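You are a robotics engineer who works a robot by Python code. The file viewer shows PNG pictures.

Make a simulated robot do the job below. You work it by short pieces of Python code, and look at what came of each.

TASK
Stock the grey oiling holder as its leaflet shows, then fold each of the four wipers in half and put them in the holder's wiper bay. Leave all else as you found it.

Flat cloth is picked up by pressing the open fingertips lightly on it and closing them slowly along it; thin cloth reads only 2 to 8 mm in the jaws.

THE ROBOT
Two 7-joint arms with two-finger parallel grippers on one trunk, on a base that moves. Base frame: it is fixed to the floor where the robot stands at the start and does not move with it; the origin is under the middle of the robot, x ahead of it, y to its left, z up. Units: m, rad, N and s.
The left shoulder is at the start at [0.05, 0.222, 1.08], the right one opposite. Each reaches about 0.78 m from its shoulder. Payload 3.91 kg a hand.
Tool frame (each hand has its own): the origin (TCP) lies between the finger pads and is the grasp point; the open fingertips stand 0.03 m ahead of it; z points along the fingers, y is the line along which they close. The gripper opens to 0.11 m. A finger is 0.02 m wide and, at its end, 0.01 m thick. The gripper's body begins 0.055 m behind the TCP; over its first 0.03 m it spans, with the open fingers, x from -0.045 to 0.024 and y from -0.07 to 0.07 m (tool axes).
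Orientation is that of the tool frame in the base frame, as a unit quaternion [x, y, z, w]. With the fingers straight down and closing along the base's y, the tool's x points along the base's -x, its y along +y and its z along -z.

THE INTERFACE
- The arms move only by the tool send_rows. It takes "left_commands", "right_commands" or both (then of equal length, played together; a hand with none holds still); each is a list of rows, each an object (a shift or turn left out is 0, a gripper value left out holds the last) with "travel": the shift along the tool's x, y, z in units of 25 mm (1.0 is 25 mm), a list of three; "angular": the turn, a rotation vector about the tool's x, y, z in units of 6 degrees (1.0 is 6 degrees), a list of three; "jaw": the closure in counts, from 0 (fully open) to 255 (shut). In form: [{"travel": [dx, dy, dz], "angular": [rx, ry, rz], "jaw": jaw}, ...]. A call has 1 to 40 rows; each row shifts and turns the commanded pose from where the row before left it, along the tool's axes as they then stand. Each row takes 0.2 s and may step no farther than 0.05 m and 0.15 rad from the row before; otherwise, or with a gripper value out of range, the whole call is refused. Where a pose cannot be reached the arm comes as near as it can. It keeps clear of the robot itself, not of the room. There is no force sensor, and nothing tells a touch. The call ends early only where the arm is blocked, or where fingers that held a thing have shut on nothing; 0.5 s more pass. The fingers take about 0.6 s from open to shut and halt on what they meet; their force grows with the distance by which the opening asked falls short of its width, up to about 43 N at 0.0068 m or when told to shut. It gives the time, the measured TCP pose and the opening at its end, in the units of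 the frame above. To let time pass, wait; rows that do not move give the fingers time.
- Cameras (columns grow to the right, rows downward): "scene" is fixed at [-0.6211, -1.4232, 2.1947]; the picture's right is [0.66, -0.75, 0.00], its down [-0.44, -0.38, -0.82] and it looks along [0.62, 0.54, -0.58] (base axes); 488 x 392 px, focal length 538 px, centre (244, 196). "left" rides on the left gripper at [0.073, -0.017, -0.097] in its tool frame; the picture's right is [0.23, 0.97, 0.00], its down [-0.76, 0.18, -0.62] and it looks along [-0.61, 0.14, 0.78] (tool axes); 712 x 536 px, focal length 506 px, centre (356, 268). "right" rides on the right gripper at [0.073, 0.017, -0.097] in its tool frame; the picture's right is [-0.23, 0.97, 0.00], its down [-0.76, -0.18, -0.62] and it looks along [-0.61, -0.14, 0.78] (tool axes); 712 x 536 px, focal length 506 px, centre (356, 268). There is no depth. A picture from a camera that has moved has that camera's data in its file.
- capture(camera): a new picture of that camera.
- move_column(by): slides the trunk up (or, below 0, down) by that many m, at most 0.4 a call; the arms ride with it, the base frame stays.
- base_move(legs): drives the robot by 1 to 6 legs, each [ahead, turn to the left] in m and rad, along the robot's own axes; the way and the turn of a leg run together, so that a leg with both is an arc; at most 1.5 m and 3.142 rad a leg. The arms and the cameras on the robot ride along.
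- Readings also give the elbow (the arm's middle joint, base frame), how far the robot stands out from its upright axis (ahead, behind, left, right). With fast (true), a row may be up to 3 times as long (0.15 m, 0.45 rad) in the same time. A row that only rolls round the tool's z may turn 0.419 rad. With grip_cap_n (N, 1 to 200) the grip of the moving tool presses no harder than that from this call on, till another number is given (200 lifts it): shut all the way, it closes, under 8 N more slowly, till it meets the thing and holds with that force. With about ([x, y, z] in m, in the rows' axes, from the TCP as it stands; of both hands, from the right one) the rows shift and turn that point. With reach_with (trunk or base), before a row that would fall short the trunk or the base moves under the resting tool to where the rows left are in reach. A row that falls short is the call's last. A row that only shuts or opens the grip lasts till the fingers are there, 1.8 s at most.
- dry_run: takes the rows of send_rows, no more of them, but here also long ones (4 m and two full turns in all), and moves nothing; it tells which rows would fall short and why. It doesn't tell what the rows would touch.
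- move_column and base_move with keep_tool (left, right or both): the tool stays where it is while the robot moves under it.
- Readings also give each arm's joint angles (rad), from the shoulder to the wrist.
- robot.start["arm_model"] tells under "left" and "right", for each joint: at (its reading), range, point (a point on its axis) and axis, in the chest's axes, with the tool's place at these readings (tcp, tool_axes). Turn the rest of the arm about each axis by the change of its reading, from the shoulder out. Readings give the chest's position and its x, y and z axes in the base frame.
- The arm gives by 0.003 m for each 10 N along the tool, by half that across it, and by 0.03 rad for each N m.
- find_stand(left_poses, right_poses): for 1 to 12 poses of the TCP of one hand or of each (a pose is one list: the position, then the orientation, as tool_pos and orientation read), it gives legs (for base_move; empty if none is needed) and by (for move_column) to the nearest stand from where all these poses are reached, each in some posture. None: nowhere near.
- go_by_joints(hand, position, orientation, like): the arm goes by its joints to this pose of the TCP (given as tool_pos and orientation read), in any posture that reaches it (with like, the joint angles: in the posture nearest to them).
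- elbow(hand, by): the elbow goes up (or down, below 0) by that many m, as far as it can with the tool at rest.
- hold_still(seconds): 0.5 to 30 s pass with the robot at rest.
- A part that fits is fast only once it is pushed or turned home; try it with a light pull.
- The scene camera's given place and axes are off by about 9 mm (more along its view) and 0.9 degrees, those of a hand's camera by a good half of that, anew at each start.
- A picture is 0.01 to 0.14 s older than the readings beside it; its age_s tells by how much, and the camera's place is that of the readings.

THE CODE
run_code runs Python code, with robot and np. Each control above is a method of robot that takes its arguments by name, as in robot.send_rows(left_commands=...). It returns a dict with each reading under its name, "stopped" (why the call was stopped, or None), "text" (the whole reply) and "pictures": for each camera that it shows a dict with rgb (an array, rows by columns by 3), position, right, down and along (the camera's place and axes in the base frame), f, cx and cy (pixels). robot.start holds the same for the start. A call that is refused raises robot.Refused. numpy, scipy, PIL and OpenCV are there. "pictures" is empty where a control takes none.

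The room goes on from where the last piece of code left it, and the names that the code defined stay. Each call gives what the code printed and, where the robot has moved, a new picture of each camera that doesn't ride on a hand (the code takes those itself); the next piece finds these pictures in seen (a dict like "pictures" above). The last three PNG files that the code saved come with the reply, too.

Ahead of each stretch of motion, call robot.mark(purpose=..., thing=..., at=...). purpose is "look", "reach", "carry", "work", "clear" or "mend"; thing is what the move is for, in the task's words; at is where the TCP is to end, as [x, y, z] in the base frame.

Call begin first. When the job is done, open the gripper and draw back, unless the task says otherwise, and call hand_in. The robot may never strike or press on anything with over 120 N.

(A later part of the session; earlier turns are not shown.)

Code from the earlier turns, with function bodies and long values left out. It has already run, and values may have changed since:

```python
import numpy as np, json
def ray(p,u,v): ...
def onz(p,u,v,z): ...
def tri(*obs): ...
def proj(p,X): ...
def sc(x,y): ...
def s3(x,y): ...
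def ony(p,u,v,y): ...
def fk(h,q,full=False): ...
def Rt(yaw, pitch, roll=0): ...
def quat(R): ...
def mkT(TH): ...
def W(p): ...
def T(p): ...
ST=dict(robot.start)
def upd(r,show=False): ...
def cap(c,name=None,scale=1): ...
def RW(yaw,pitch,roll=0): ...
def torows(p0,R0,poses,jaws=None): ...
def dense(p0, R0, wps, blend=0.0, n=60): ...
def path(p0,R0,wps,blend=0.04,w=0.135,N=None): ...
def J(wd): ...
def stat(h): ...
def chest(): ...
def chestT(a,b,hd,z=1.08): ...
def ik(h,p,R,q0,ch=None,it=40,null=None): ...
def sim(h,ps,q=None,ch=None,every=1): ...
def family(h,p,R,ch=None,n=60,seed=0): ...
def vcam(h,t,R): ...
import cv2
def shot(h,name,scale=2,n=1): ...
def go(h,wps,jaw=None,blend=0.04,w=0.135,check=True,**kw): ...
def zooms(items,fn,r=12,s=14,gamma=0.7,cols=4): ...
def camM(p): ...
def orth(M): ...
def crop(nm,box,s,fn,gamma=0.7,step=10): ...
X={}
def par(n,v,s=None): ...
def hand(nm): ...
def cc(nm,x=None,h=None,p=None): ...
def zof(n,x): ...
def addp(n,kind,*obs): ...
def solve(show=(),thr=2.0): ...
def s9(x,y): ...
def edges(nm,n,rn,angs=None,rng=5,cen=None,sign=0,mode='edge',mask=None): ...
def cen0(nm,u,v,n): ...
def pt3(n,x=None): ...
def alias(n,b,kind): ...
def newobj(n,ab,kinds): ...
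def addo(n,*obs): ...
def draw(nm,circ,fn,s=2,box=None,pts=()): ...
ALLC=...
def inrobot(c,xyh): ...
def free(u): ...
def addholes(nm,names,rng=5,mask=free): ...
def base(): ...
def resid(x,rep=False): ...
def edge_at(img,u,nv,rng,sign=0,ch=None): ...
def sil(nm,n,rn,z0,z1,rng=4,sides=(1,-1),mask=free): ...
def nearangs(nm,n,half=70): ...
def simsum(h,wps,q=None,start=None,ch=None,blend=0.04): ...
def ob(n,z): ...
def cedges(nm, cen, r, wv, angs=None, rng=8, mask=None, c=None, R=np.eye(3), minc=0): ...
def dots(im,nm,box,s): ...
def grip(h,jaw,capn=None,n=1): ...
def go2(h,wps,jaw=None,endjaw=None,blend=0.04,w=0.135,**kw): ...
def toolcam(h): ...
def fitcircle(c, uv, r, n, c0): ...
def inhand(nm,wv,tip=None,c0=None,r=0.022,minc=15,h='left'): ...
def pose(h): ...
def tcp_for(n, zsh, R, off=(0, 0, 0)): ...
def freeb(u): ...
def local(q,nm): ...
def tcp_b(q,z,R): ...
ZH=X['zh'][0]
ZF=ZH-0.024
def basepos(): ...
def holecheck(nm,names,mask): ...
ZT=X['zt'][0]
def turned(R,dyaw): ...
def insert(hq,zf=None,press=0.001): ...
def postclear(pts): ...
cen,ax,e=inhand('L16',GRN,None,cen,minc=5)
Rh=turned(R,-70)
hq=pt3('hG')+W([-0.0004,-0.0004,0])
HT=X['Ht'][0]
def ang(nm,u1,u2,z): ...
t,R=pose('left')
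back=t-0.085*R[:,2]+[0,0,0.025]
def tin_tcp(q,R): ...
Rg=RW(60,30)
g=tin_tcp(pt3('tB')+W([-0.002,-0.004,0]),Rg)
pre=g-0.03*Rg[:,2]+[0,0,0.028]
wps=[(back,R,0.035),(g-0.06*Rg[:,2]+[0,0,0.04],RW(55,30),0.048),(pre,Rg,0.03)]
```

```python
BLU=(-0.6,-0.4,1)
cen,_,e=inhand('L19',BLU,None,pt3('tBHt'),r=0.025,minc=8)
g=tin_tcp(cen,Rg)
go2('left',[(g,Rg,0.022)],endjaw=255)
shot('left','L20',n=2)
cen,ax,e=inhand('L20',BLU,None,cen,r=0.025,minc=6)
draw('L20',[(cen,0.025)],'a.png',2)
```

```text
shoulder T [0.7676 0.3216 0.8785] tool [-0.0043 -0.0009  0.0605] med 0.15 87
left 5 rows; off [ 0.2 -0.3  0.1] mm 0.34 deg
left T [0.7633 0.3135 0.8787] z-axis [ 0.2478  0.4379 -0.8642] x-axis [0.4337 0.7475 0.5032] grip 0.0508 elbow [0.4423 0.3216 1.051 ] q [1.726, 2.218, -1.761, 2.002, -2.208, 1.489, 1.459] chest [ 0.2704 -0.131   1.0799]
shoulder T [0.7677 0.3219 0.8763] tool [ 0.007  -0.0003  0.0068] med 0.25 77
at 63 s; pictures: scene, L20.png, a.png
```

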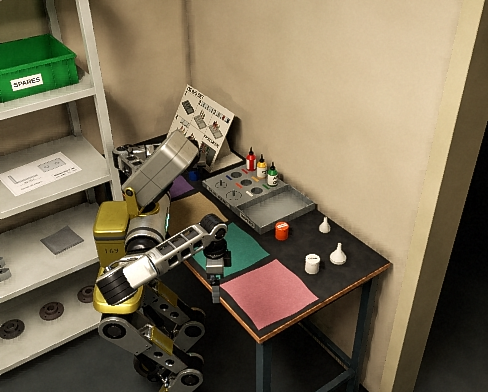

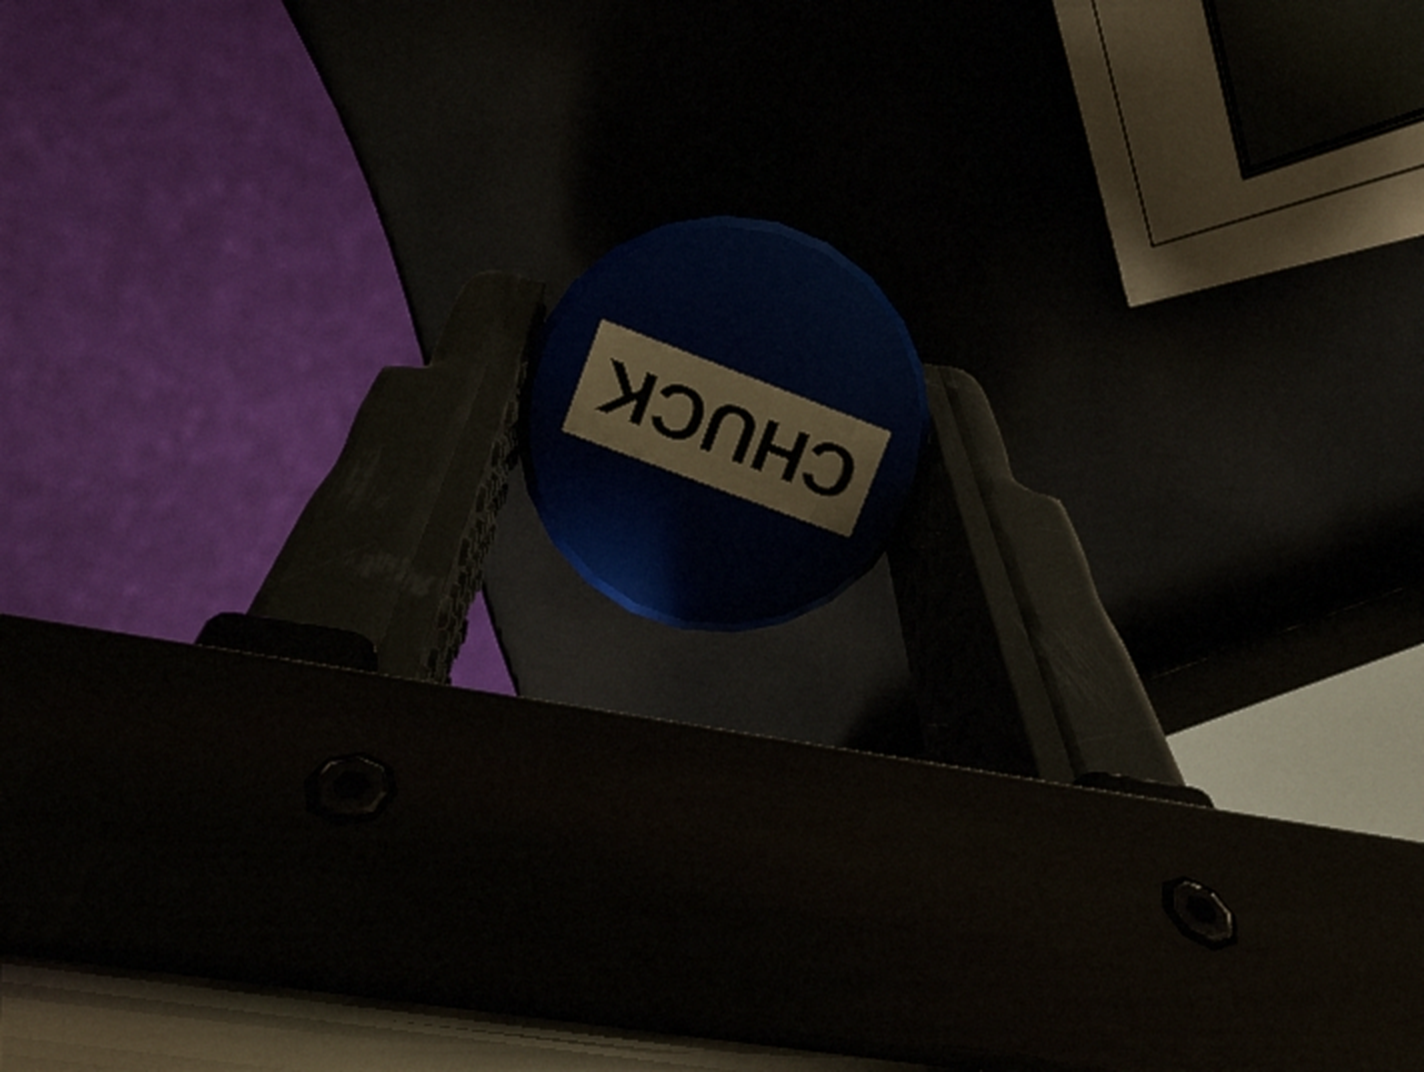

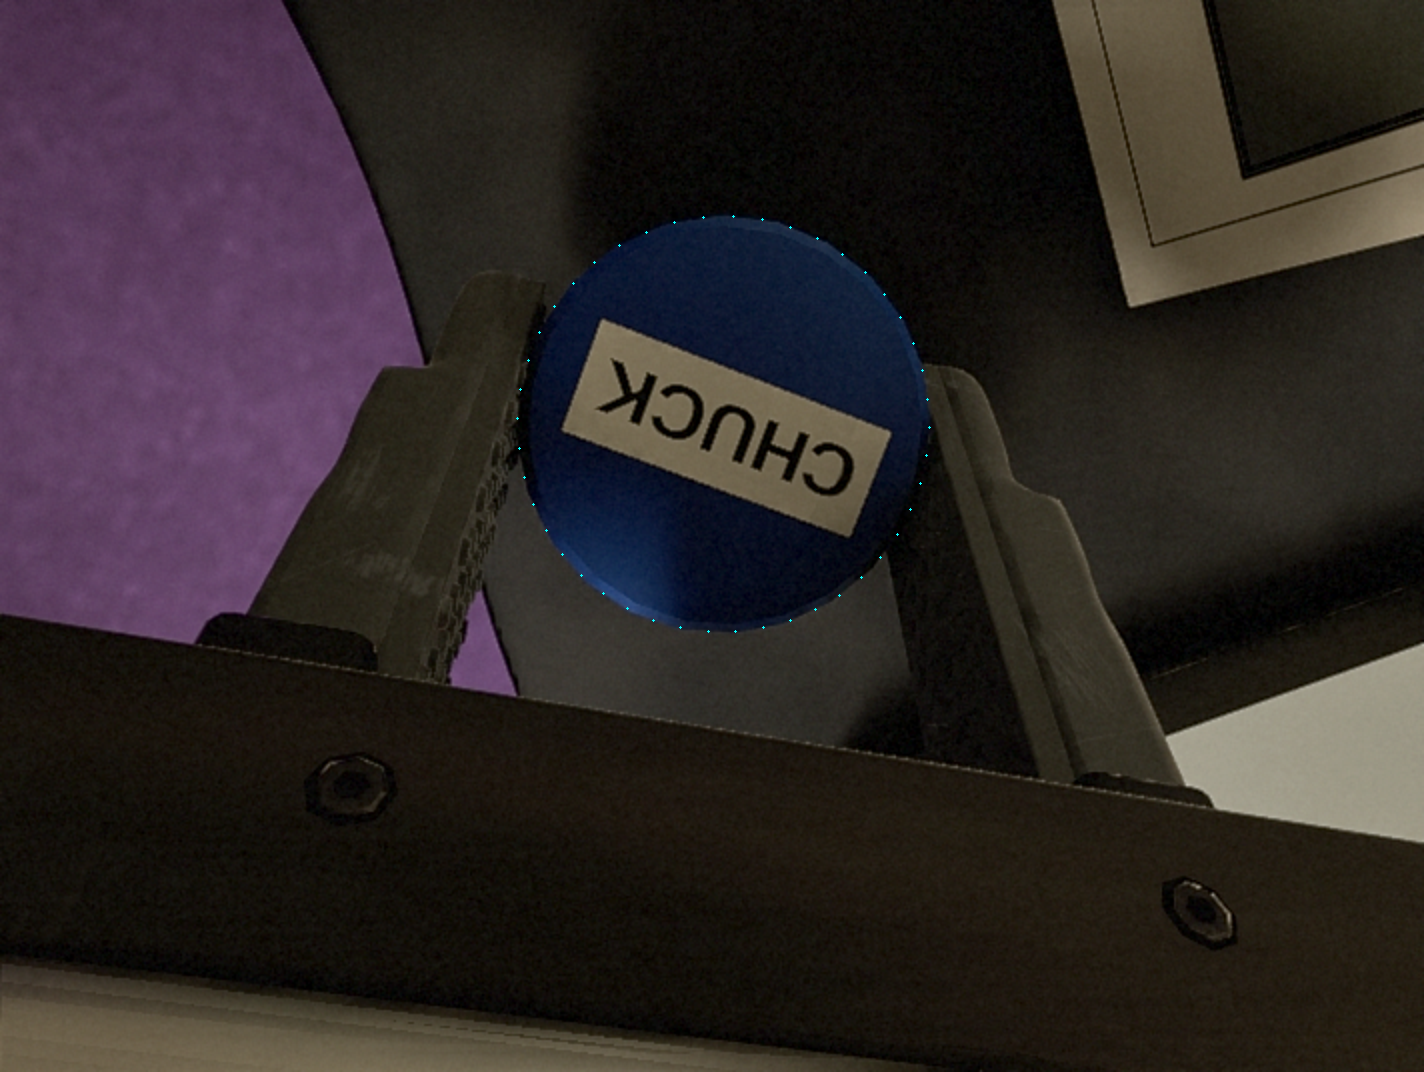

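```python
t,R=pose('left');HELD=dict(base=R.T@(np.r_[cen[:2],ZT]-t))
Rh=turned(R,-52);hq=pt3('hB')+W([-0.0003,-0.0003,0])
wps=[(t+W([0.0,-0.004,0.07]),R,0.03),(tcp_b(hq,0.89,Rh)-W([0.01,0.0,0]),Rh,0.045),(tcp_b(hq,ZH+0.007,Rh),Rh,0.017)]
simsum('left',wps,blend=0.03)
robot.mark(purpose='carry',thing='blue grease tin',at=tcp_b(hq,ZF,Rh).tolist())
go2('left',wps,blend=0.03)
shot('left','L21',n=3)
print('base off',(T(basepos()-hq)*1000).round(1));draw('L21',ALLC,'a.png',2)
```

```text
n 12 err 0.0000 [ 1.71  1.84 -1.68  1.74 -1.94  1.19  0.69] elb [0.551 0.3   1.069] minz 1.053 post 0.066 lim 0.35
left 12 rows; off [ 0.   0.4 -0.1] mm 0.29 deg
left T [0.9089 0.1956 0.9133] z-axis [ 0.4952  0.0735 -0.8657] x-axis [0.8569 0.1227 0.5006] grip 0.0508 elbow [0.5507 0.3002 1.069 ] q [1.719, 1.84, -1.688, 1.731, -1.93, 1.187, 0.688] chest [ 0.2704 -0.1309  1.0798]
base off [-0.2  0.3  6.8]
at 65 s; pictures: scene, L21.png, a.png
```

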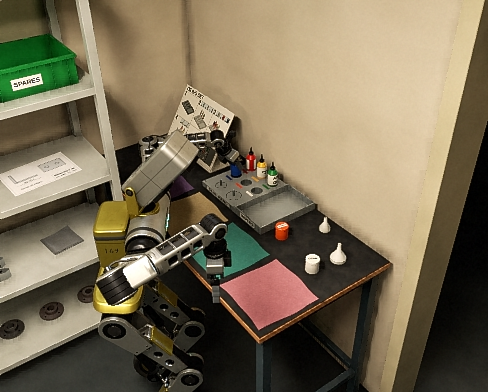

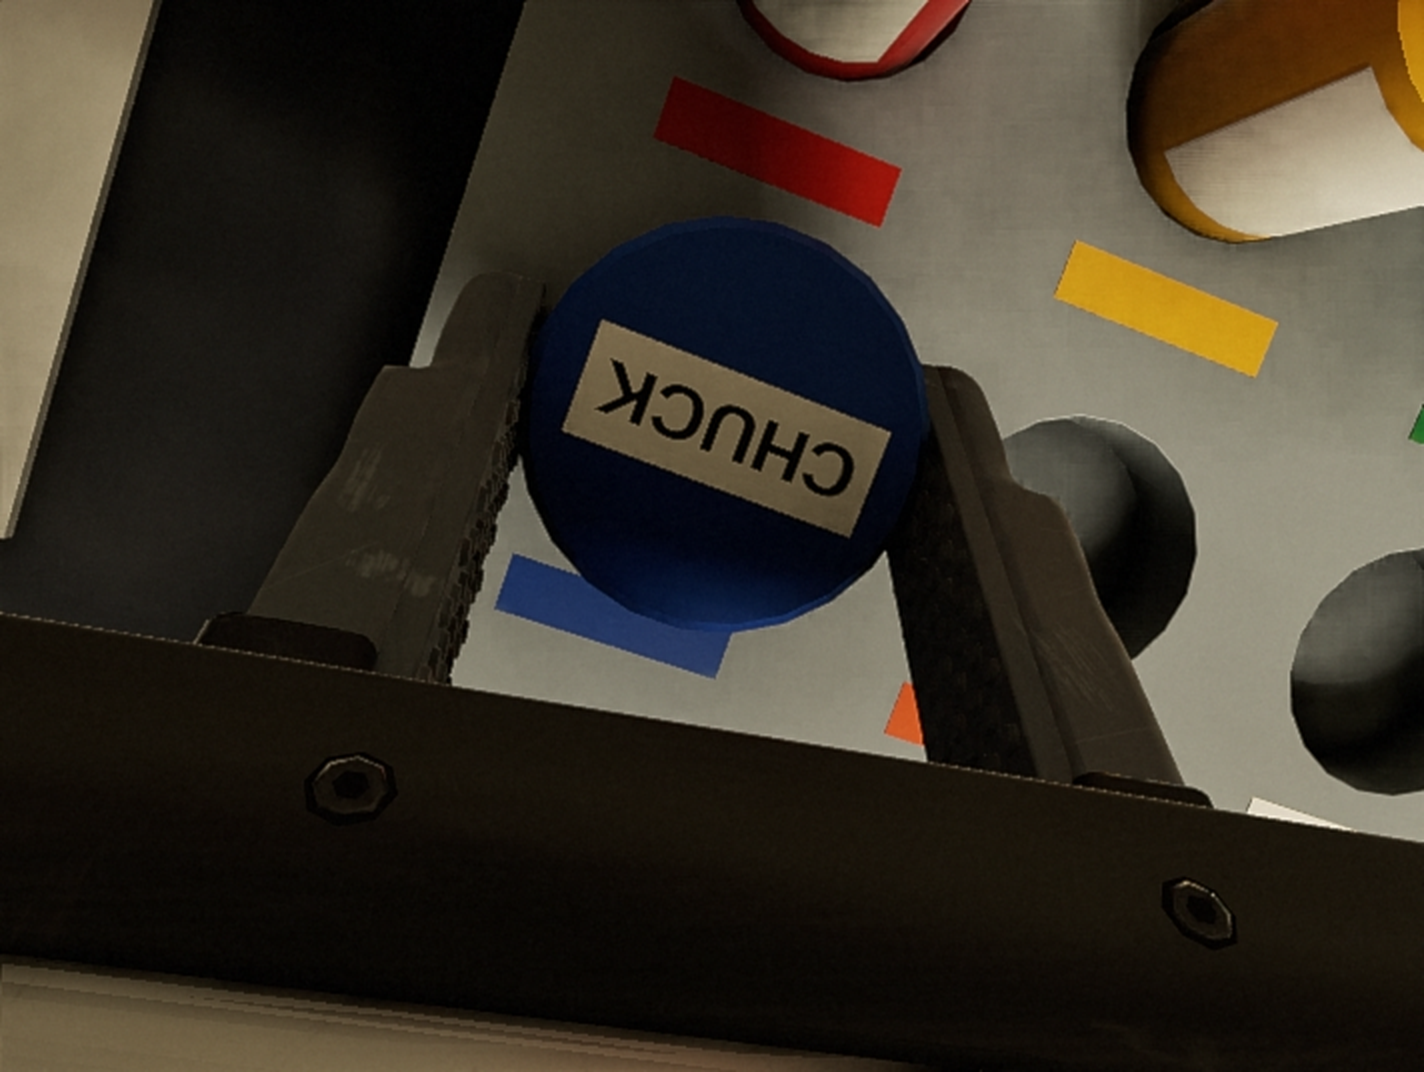

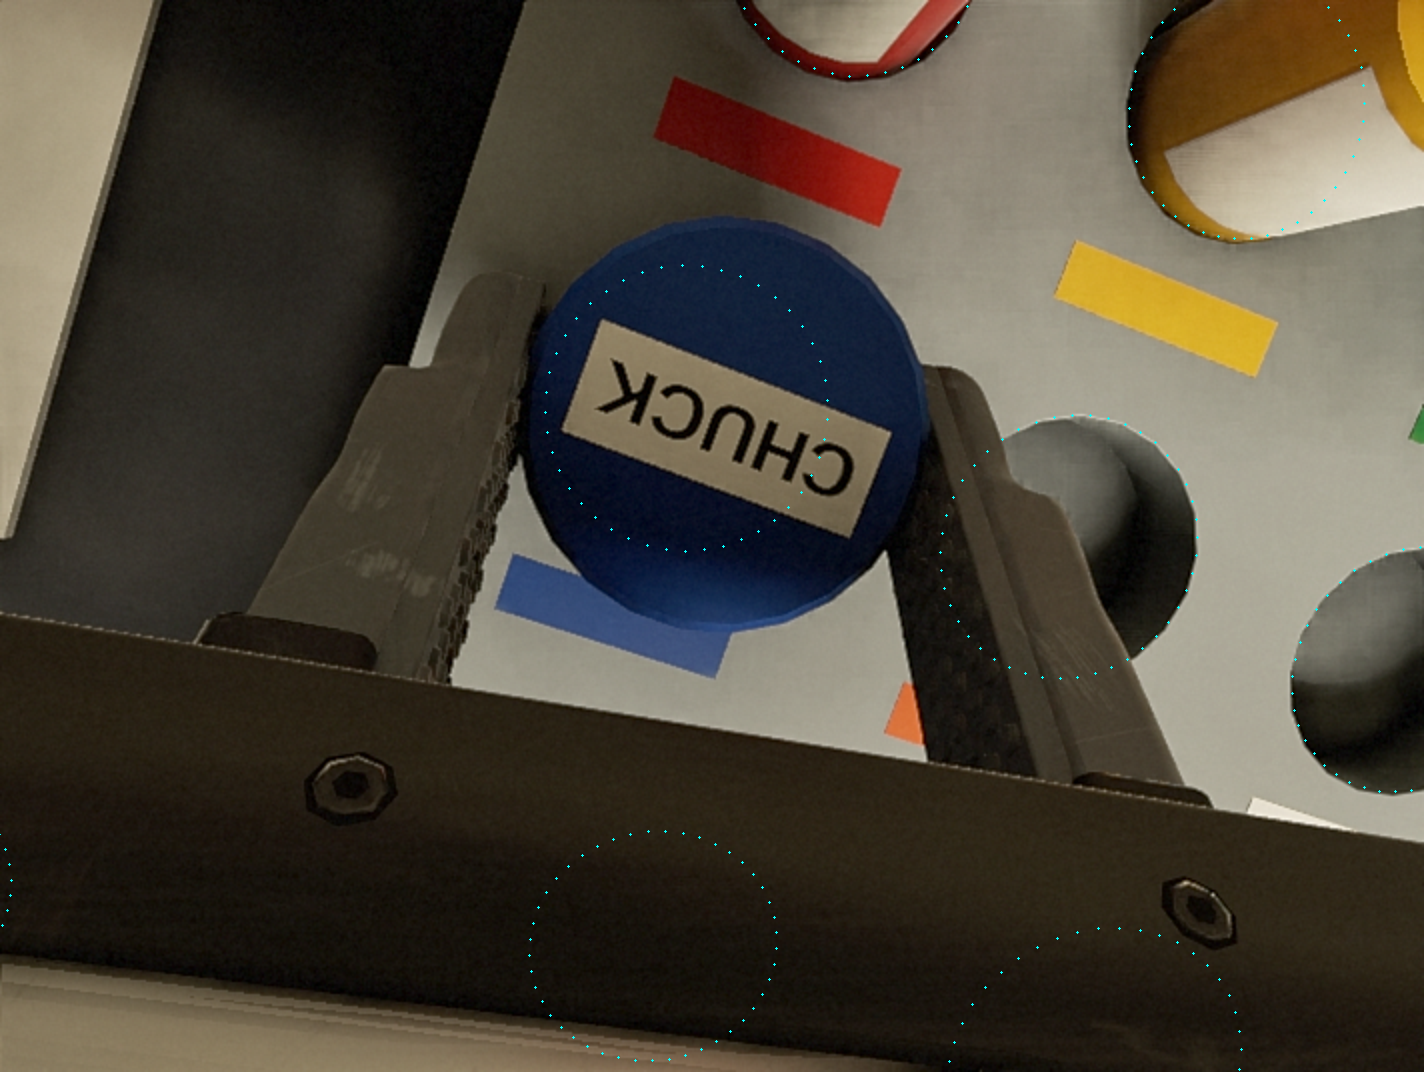

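```python
tm=np.zeros((536,712),np.uint8)
cv2.fillPoly(tm,[np.array([(0,300),(92,302),(185,180),(212,178),(232,132),(280,135),(320,108),(400,104),(450,145),(470,178),(495,182),(513,236),(536,246),(598,385),(712,410),(712,536),(0,536)],np.int32)],1)
def freet(u): return tm[int(np.clip(u[1],0,535)),int(np.clip(u[0],0,711))]==0
o=holecheck('L21',['hO','hW'],freet)
hq=pt3('hB')+o;print(T(hq),(T(basepos()-hq)*1000).round(1))
insert(hq)
shot('left','L22',1)
```

```text
hO 29 seen-model mm [-0.56  0.03  0.  ] med 0.08
hW 31 seen-model mm [-0.59  0.26  0.  ] med 0.06
[0.9179 0.1972 0.8447] [ 0.1 -0.1  6.8]
left 3 rows; off [ 0.3 -0.4  0.8] mm 0.12 deg
left T [0.909  0.1953 0.9003] z-axis [ 0.496   0.0716 -0.8654] x-axis [0.8566 0.123  0.5012] grip 0.0508 elbow [0.5507 0.3002 1.069 ] q [1.7, 1.84, -1.716, 1.73, -1.939, 1.141, 0.705] chest [ 0.2705 -0.1308  1.0797]
entry off [ 0.3 -0.5  0.8] 0.12
left 3 rows; off [-0.4  0.3  1.3] mm 0.11 deg
left T [0.9083 0.1961 0.8828] z-axis [ 0.4976  0.072  -0.8644] x-axis [0.8556 0.1229 0.5028] grip 0.0508 elbow [0.5507 0.3002 1.07  ] q [1.672, 1.838, -1.754, 1.728, -1.957, 1.077, 0.73] chest [ 0.2702 -0.131   1.0798]
seat off [-0.3  0.3  0.4]
at 67 s; pictures: scene, L22.png
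```

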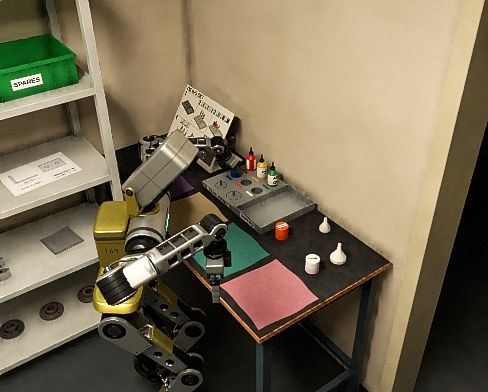

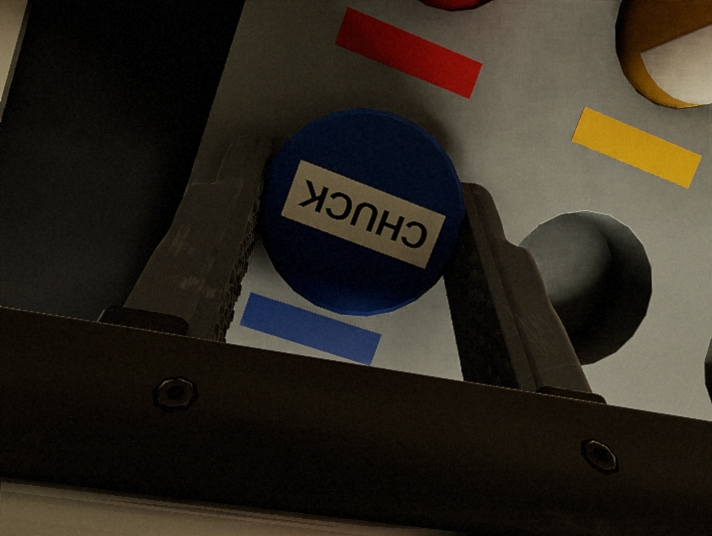

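```python
t,R=pose('left');back=t-0.045*R[:,2]+[0,0,0.025]
robot.mark(purpose='clear',thing='blue grease tin',at=back.tolist())
grip('left',J(0.070))
Rg=RW(-60,30);g=tin_tcp(pt3('tO'),Rg);pre=g-0.03*Rg[:,2]+[0,0,0.028]
wps=[(back,R,0.035),(g-0.05*Rg[:,2]+[0,0,0.035],Rg,0.048),(pre,Rg,0.03)]
q,s=simsum('left',wps+[(g,Rg)])
simsum('left',[(g+[0,0,0.07],Rg),(tin_tcp(pt3('hO'),RW(40,30))+[0,0,0.07],RW(40,30)),(tin_tcp(pt3('hO'),RW(40,30)),RW(40,30))],q,s)
robot.mark(purpose='reach',thing='orange grease tin',at=g.tolist())
go2('left',wps,jaw=J(0.072))
shot('left','L23',n=2)
ORG=(1,-0.4,-0.6)
draw('L23',ALLC,'a.png',2)
```

```text
left grip 0.0699 T [0.9081 0.196  0.8813]
  n 13 err 0.0000 [ 1.56  0.98 -1.68  1.83 -1.84  0.98  0.48] elb [0.719 0.12  1.076] minz 1.068 post 0.133 lim 0.42
  n 16 err 0.0000 [ 1.64  1.51 -1.76  1.76 -2.12  1.45  1.6 ] elb [0.633 0.25  1.078] minz 1.078 post 0.238 lim 0.39
left 12 rows; off [-2.   0.3  0.7] mm 0.44 deg
left T [ 0.813  -0.2308  0.9333] z-axis [ 0.2447 -0.4303 -0.8689] x-axis [ 0.4309 -0.7545  0.495 ] grip 0.0729 elbow [0.7134 0.1356 1.094 ] q [1.663, 1.04, -1.625, 1.901, -1.735, 1.107, 0.452] chest [ 0.2703 -0.1309  1.0795]
at 71 s; pictures: scene, L23.png, a.png
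```

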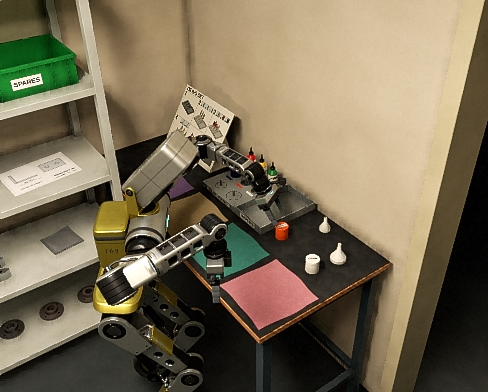

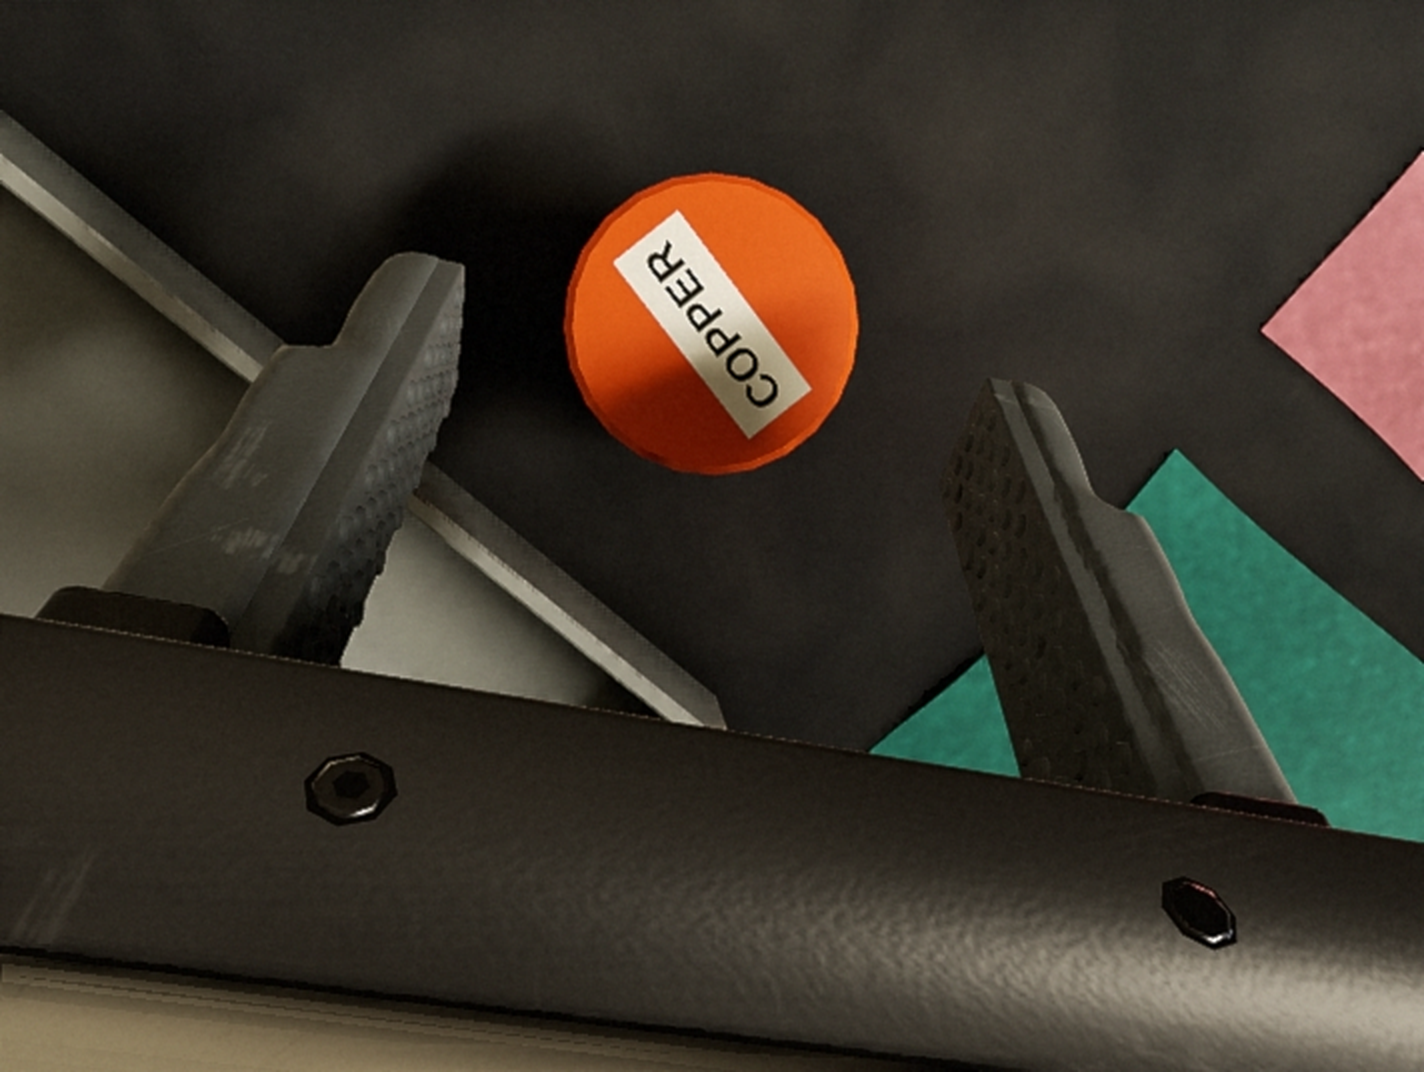

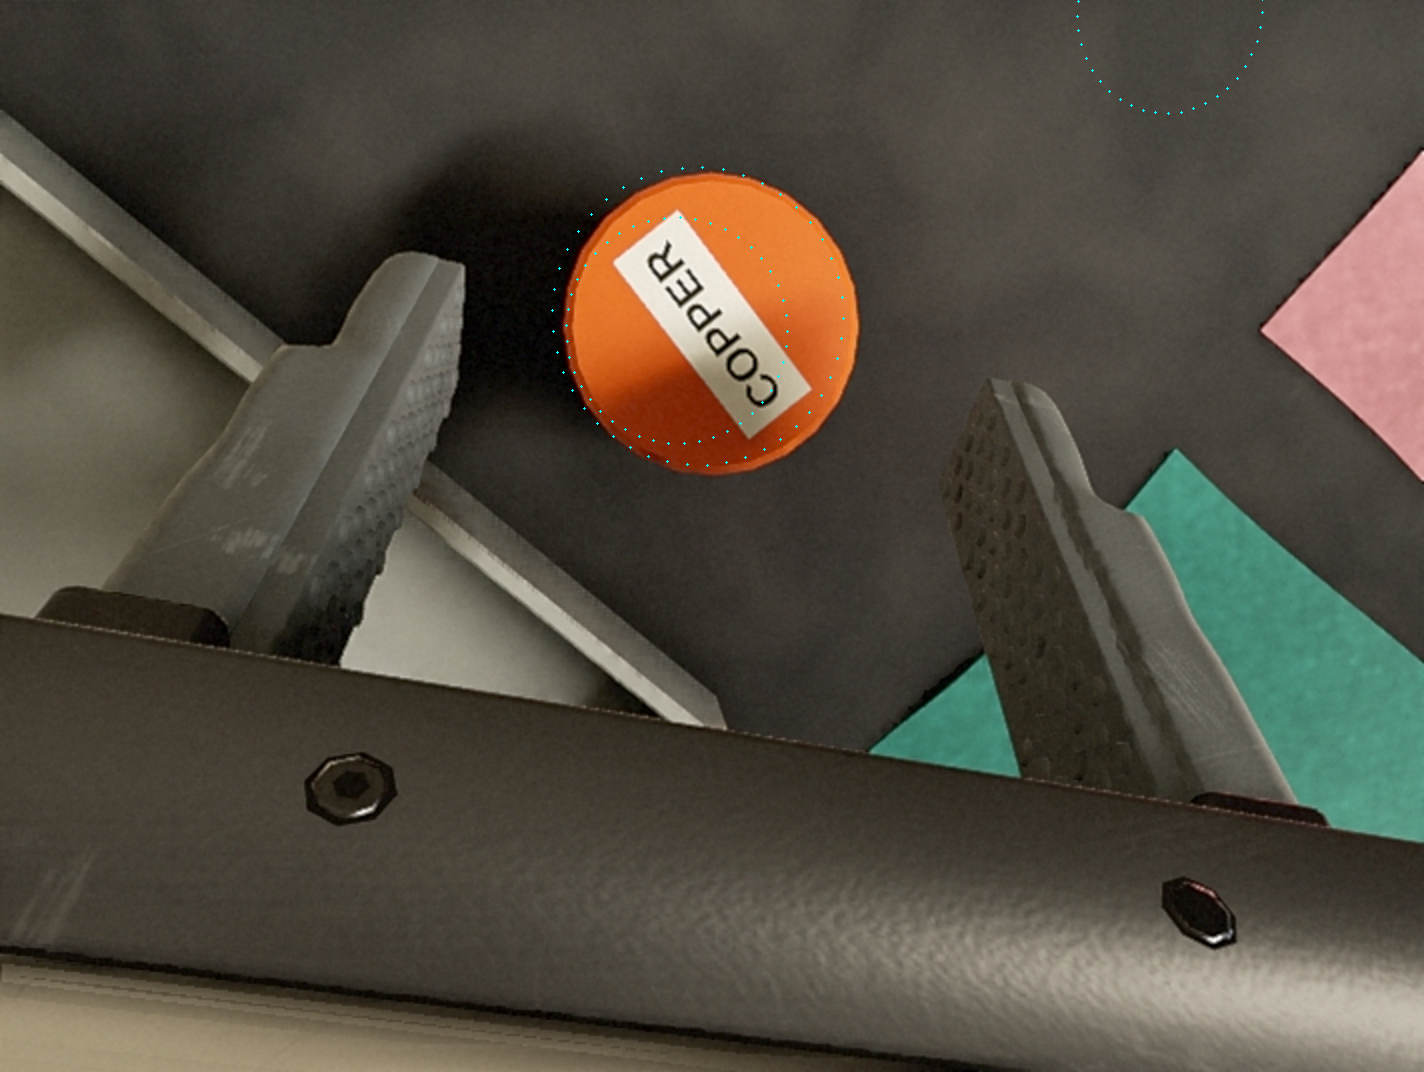

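```python
cen,_,e=inhand('L23',ORG,None,pt3('tOHt'),r=0.0254,minc=15)
g=tin_tcp(cen,Rg)
go2('left',[(g,Rg,0.022)],endjaw=255)
shot('left','L24',1,n=2)
cen,ax,e=inhand('L24',ORG,None,cen,r=0.0254,minc=10)
assert 0.049<ST['left_grip_width']<0.053
t,R=pose('left');HELD=dict(base=R.T@(np.r_[cen[:2],ZT]-t))
la=ang('L23',(780/2,414/2),(646/2,236/2),ZT+HT);print(la)
Rh=turned(R,90-la);hq=pt3('hO')+W([-0.0005,0,0])
wps=[(t+W([0.0,0,0.072]),R,0.03),(tcp_b(hq,0.89,Rh)-W([0.005,0.008,0]),Rh,0.048),(tcp_b(hq,ZH+0.007,Rh),Rh,0.017)]
simsum('left',wps,blend=0.03)
robot.mark(purpose='carry',thing='orange grease tin',at=tcp_b(hq,ZF,Rh).tolist())
go2('left',wps,blend=0.03)
shot('left','L25',1,n=3)
o=holecheck('L25',['hW'],freet)
print('base off',(T(basepos()-hq)*1000).round(1));draw('L25',ALLC,'a.png',2)
```

```text
shoulder T [ 0.8245 -0.2522  0.8759] tool [-0.0073  0.0005  0.0618] med 0.15 90
left 5 rows; off [ 0.2 -0.2 -0.2] mm 0.4 deg
left T [ 0.8202 -0.2446  0.8784] z-axis [ 0.2526 -0.4382 -0.8626] x-axis [ 0.4328 -0.7462  0.5058] grip 0.0505 elbow [0.7177 0.1223 1.073 ] q [1.545, 0.991, -1.662, 1.845, -1.857, 0.984, 0.49] chest [ 0.2704 -0.1309  1.0795]
shoulder T [ 0.8249 -0.2524  0.8747] tool [ 0.006  -0.0002  0.0078] med 0.24 67
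-11.012490427471663
  n 18 err 0.0000 [ 1.68  1.52 -1.69  1.77 -2.1   1.55  1.57] elb [0.632 0.25  1.081] minz 1.081 post 0.239 lim 0.36
left 18 rows; off [ 0.5  0.1 -0. ] mm 0.28 deg
left T [0.9113 0.1111 0.9131] z-axis [ 0.3858  0.3291 -0.8619] x-axis [0.6499 0.5661 0.5071] grip 0.0505 elbow [0.631  0.2511 1.081 ] q [1.623, 1.52, -1.637, 1.768, -2.103, 1.548, 1.567] chest [ 0.2705 -0.1308  1.08  ]
base off [ 0.7 -0.   7. ]
at 77 s; pictures: scene, L24.png, L25.png, a.png
```

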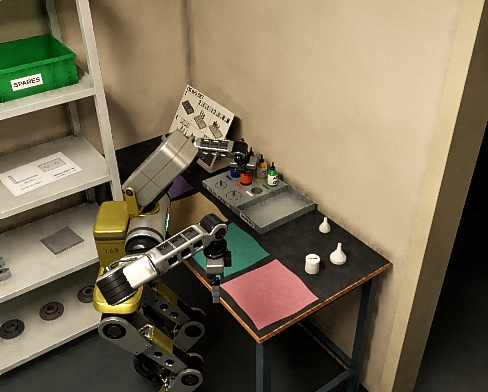

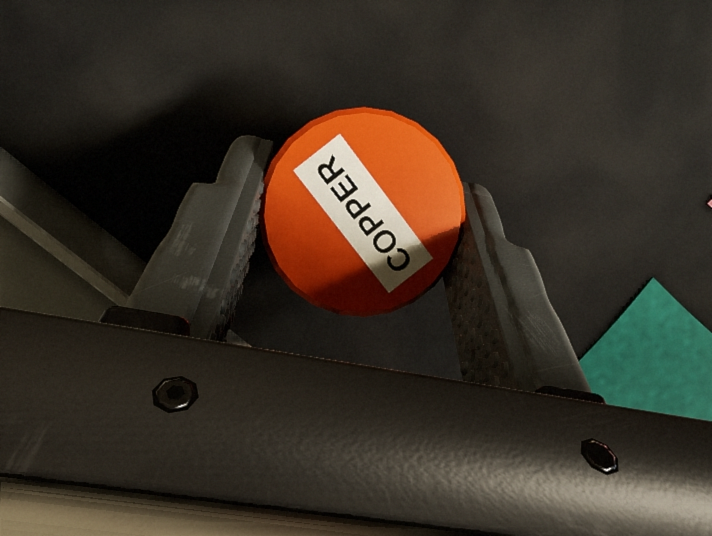

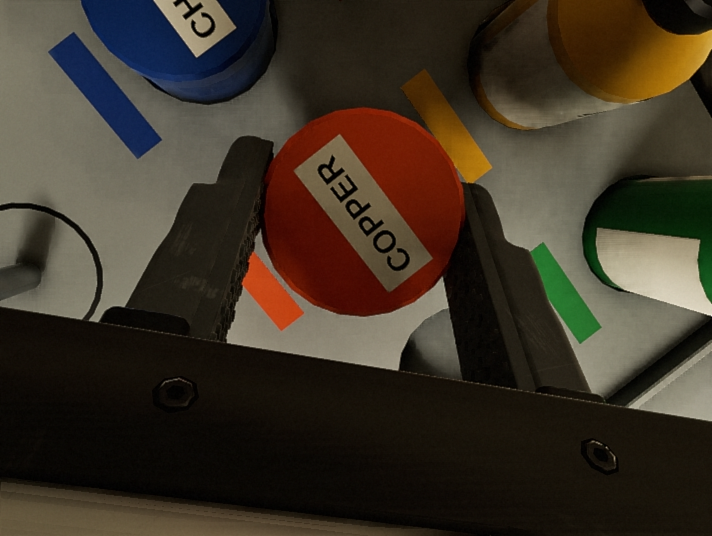

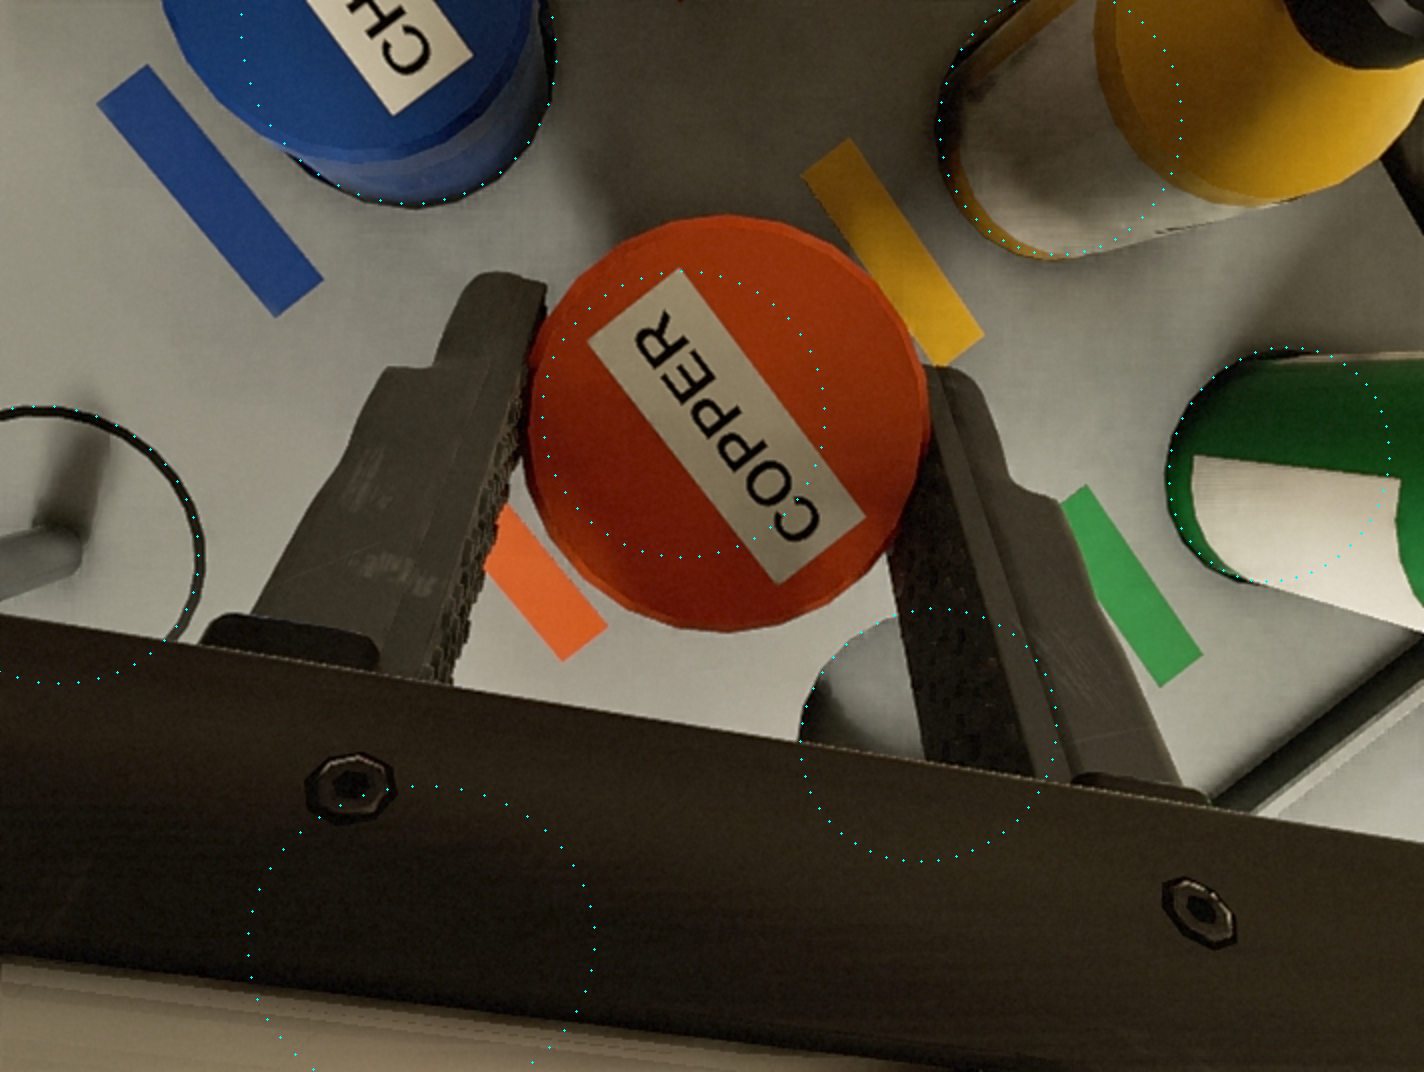

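```python
c=cc('L25');os=[onz(c,u/2,v/2,ZH)-pt3(n) for n,(u,v) in dict(gb1=(1087,484),gb2=(1203.5,654),gb3=(1162,687.5)).items()]
print([(T(o)*1000).round(2) for o in os])
o=holecheck('L25',['hW'],lambda u:400<u[0]<440 and u[1]<366);o=holecheck('L25',['hB'],lambda u:u[0]>150 and u[1]>20)
hq=pt3('hO')+W([-0.0005,-0.0002,0])
insert(hq)
shot('left','L26',1)
```

```text
[array([-0.59, -0.28,  0.  ]), array([-0.99,  0.18,  0.  ]), array([-0.95,  0.12,  0.  ])]
hW 10 seen-model mm [-0.74  0.09  0.  ] med 0.08
hB 23 seen-model mm [-0.67 -0.58  0.  ] med 0.1
left 3 rows; off [ 0.3 -0.3  0.2] mm 0.0 deg
left T [0.9109 0.1106 0.8993] z-axis [ 0.3858  0.3291 -0.8619] x-axis [0.6499 0.5661 0.5071] grip 0.0505 elbow [0.631  0.2511 1.079 ] q [1.595, 1.518, -1.653, 1.768, -2.114, 1.511, 1.59] chest [ 0.2705 -0.1308  1.08  ]
entry off [ 0.3 -0.3  0.2] 0.0
left 3 rows; off [-0.6 -0.4  1.3] mm 0.11 deg
left T [0.91   0.1106 0.8824] z-axis [ 0.3848  0.3308 -0.8617] x-axis [0.6501 0.5656 0.5075] grip 0.0505 elbow [0.6322 0.2504 1.078 ] q [1.559, 1.517, -1.672, 1.766, -2.129, 1.468, 1.62] chest [ 0.2703 -0.131   1.0801]
seat off [-0.7 -0.2  0.3]
at 79 s; pictures: scene, L26.png
```

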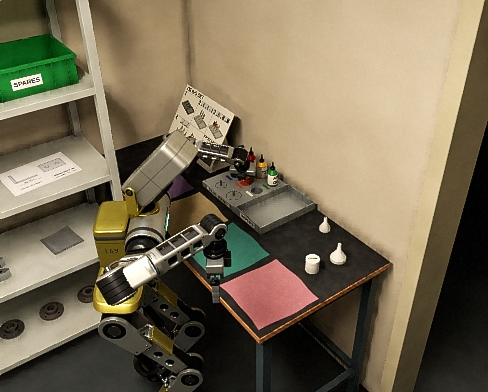

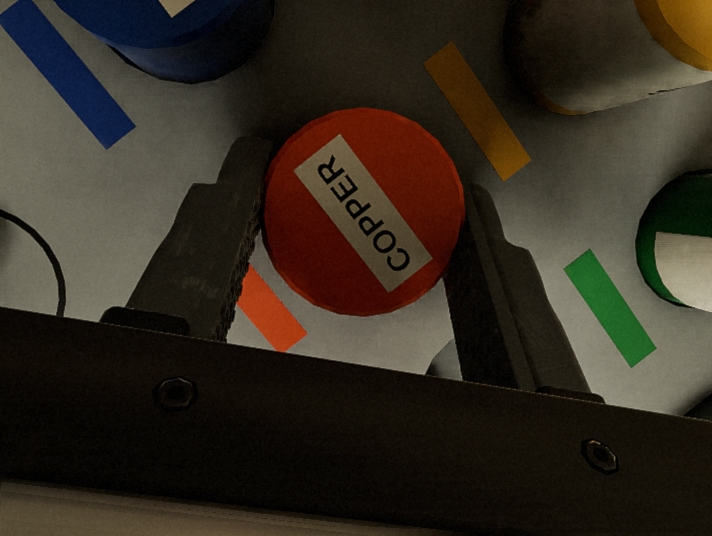

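```python
t,R=pose('left');back=t-0.045*R[:,2]+[0,0,0.025]
robot.mark(purpose='clear',thing='orange grease tin',at=back.tolist())
grip('left',J(0.068))
Rg=RW(-8,30);g=tin_tcp(pt3('tW'),Rg);pre=g-0.03*Rg[:,2]+[0,0,0.028]
wps=[(back,R,0.035),(g-0.05*Rg[:,2]+[0,0,0.03],Rg,0.048),(pre,Rg,0.03)]
q,s=simsum('left',wps+[(g,Rg)])
Rx=RW(-64,30);simsum('left',[(g+[0,0,0.07],Rg),(tin_tcp(pt3('hW'),Rx)+[0,0,0.07],Rx),(tin_tcp(pt3('hW'),Rx),Rx)],q,s)
robot.mark(purpose='reach',thing='white grease tin',at=g.tolist())
go2('left',wps,jaw=J(0.072))
shot('left','L27',n=2)
draw('L27',ALLC,'a.png',1)
```

```text
left grip 0.0683 T [0.9099 0.1106 0.8812]
  n 16 err 0.0001 [ 1.52 -0.05 -1.63  0.9  -2.09  1.42  1.46] elb [ 0.663 -0.168  1.065] minz 1.065 post 0.238 lim 0.23
  n 15 err 0.0001 [ 1.48  1.58 -1.6   1.53 -1.24  1.02 -0.68] elb [0.617 0.262 1.078] minz 1.078 post 0.219 lim 0.36
left 15 rows; off [ 2.  -0.6  1.4] mm 0.31 deg
left T [ 0.7726 -0.4668  0.934 ] z-axis [ 0.4952 -0.0644 -0.8664] x-axis [ 0.8581 -0.1194  0.4993] grip 0.0724 elbow [ 0.6657 -0.1649  1.097 ] q [1.641, -0.031, -1.621, 0.97, -2.004, 1.513, 1.475] chest [ 0.2704 -0.1308  1.0778]
at 83 s; pictures: scene, L27.png, a.png
```

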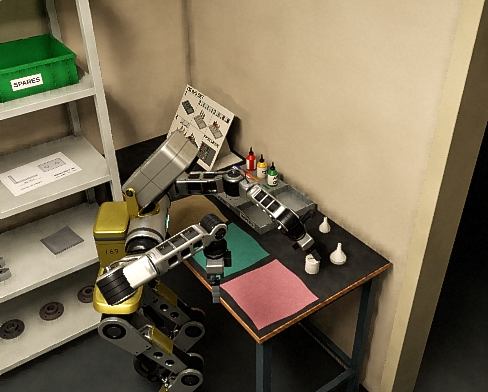

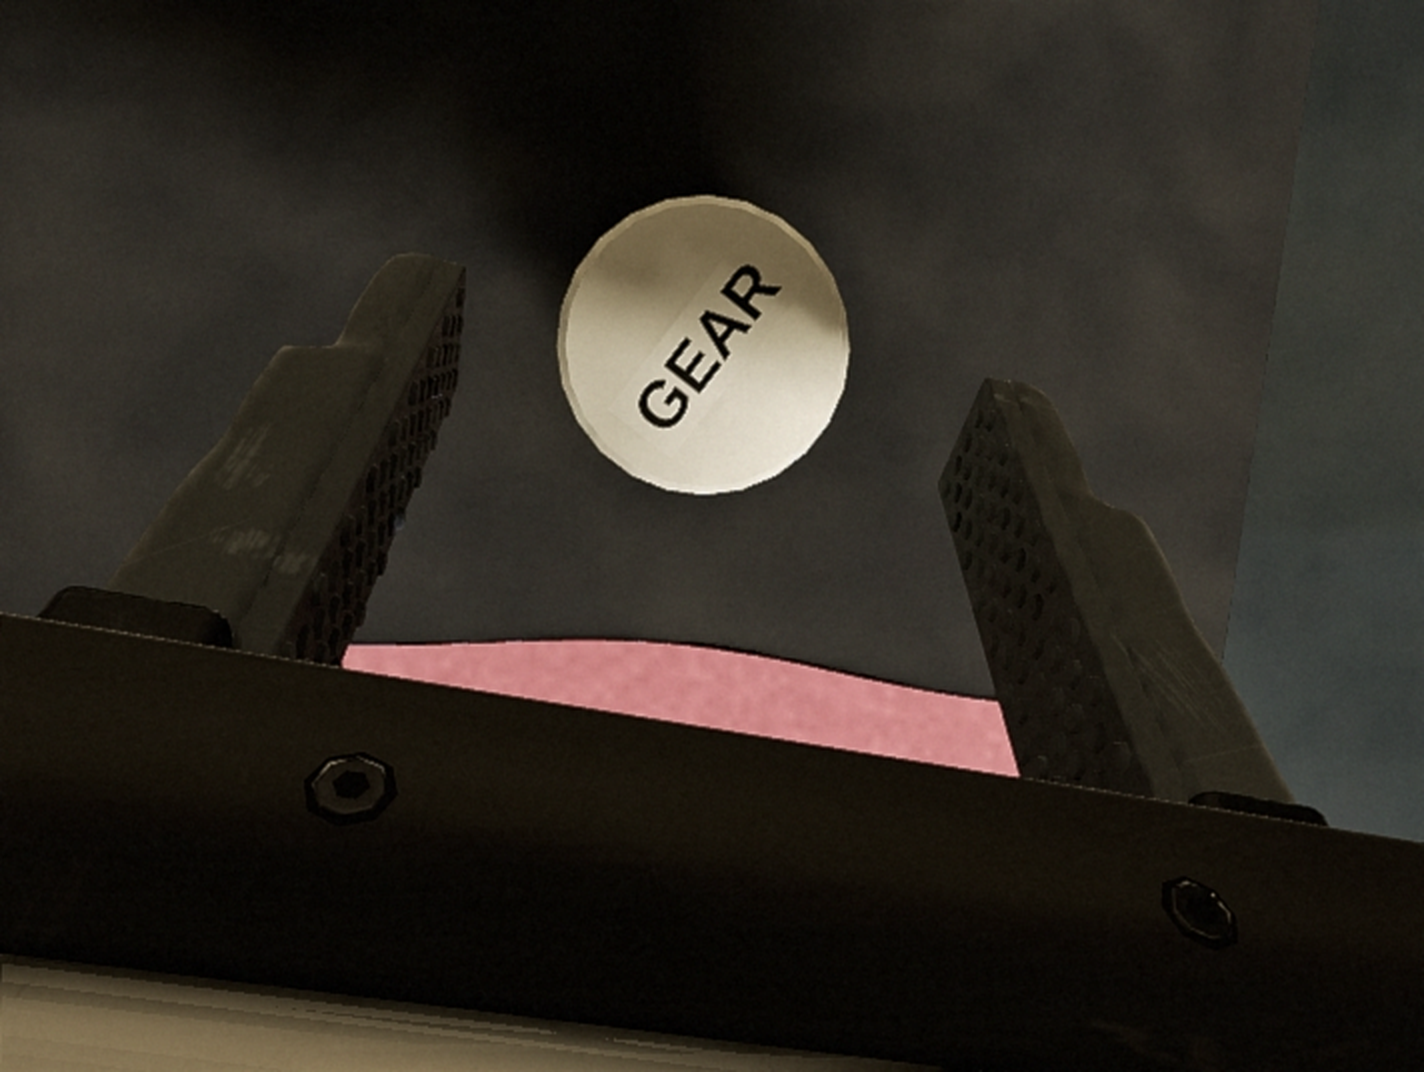

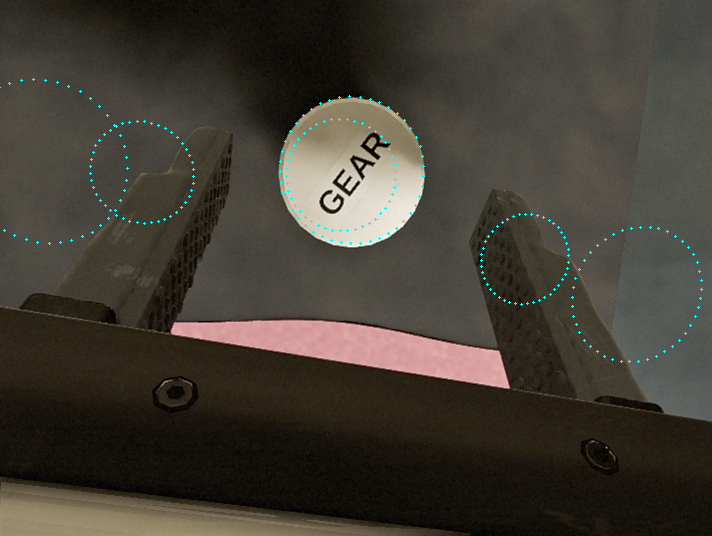

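```python
WH=(0.33,0.33,0.33)
cen,_,e=inhand('L27',WH,None,pt3('tWHt'),r=0.0254,minc=25)
g=tin_tcp(cen,Rg)
go2('left',[(g,Rg,0.022)],endjaw=255)
shot('left','L28',1,n=2)
cen,ax,e=inhand('L28',WH,None,cen,r=0.0254,minc=15)
assert 0.049<ST['left_grip_width']<0.053
t,R=pose('left');HELD=dict(base=R.T@(np.r_[cen[:2],ZT]-t))
Rh=turned(R,-54);hq=pt3('hW')+W([-0.0006,0,0])
wps=[(t+W([0.0,0,0.072]),R,0.03),(tcp_b(hq,0.89,Rh)-W([0.002,0.01,0]),Rh,0.048),(tcp_b(hq,ZH+0.007,Rh),Rh,0.017)]
simsum('left',wps,blend=0.03)
robot.mark(purpose='carry',thing='white grease tin',at=tcp_b(hq,ZF,Rh).tolist())
go2('left',wps,blend=0.03)
shot('left','L29',1,n=3)
print('base off',(T(basepos()-hq)*1000).round(1));draw('L29',ALLC,'a.png',2,pts=[pt3(n) for n in('gb1','gb2','gb3','gb4','wb1','wb2','wb3','wb4')])
```

```text
shoulder T [ 0.7935 -0.4692  0.876 ] tool [-0.0107 -0.0002  0.0607] med 0.15 90
left 5 rows; off [ 0.7  0.4 -0.4] mm 0.4 deg
left T [ 0.7853 -0.4676  0.8782] z-axis [ 0.4913 -0.0751 -0.8677] x-axis [ 0.8594 -0.1203  0.497 ] grip 0.0505 elbow [ 0.6649 -0.1661  1.068 ] q [1.545, -0.035, -1.667, 0.918, -2.053, 1.405, 1.473] chest [ 0.2704 -0.131   1.0777]
shoulder T [ 0.7939 -0.4689  0.8745] tool [0.0057 0.     0.0075] med 0.24 57
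  n 16 err 0.0001 [ 1.59  1.59 -1.59  1.55 -1.29  1.13 -0.59] elb [0.615 0.264 1.078] minz 1.078 post 0.218 lim 0.37
left 16 rows; off [-1.1  0.5  0.7] mm 0.24 deg
left T [0.9121 0.0454 0.9136] z-axis [ 0.2311 -0.4397 -0.8679] x-axis [ 0.4059 -0.7671  0.4968] grip 0.0505 elbow [0.6131 0.2652 1.08  ] q [1.504, 1.599, -1.511, 1.56, -1.286, 1.121, -0.593] chest [ 0.2704 -0.131   1.0796]
base off [-0.9  0.6  7.7]
at 90 s; pictures: scene, L28.png, L29.png, a.png
```

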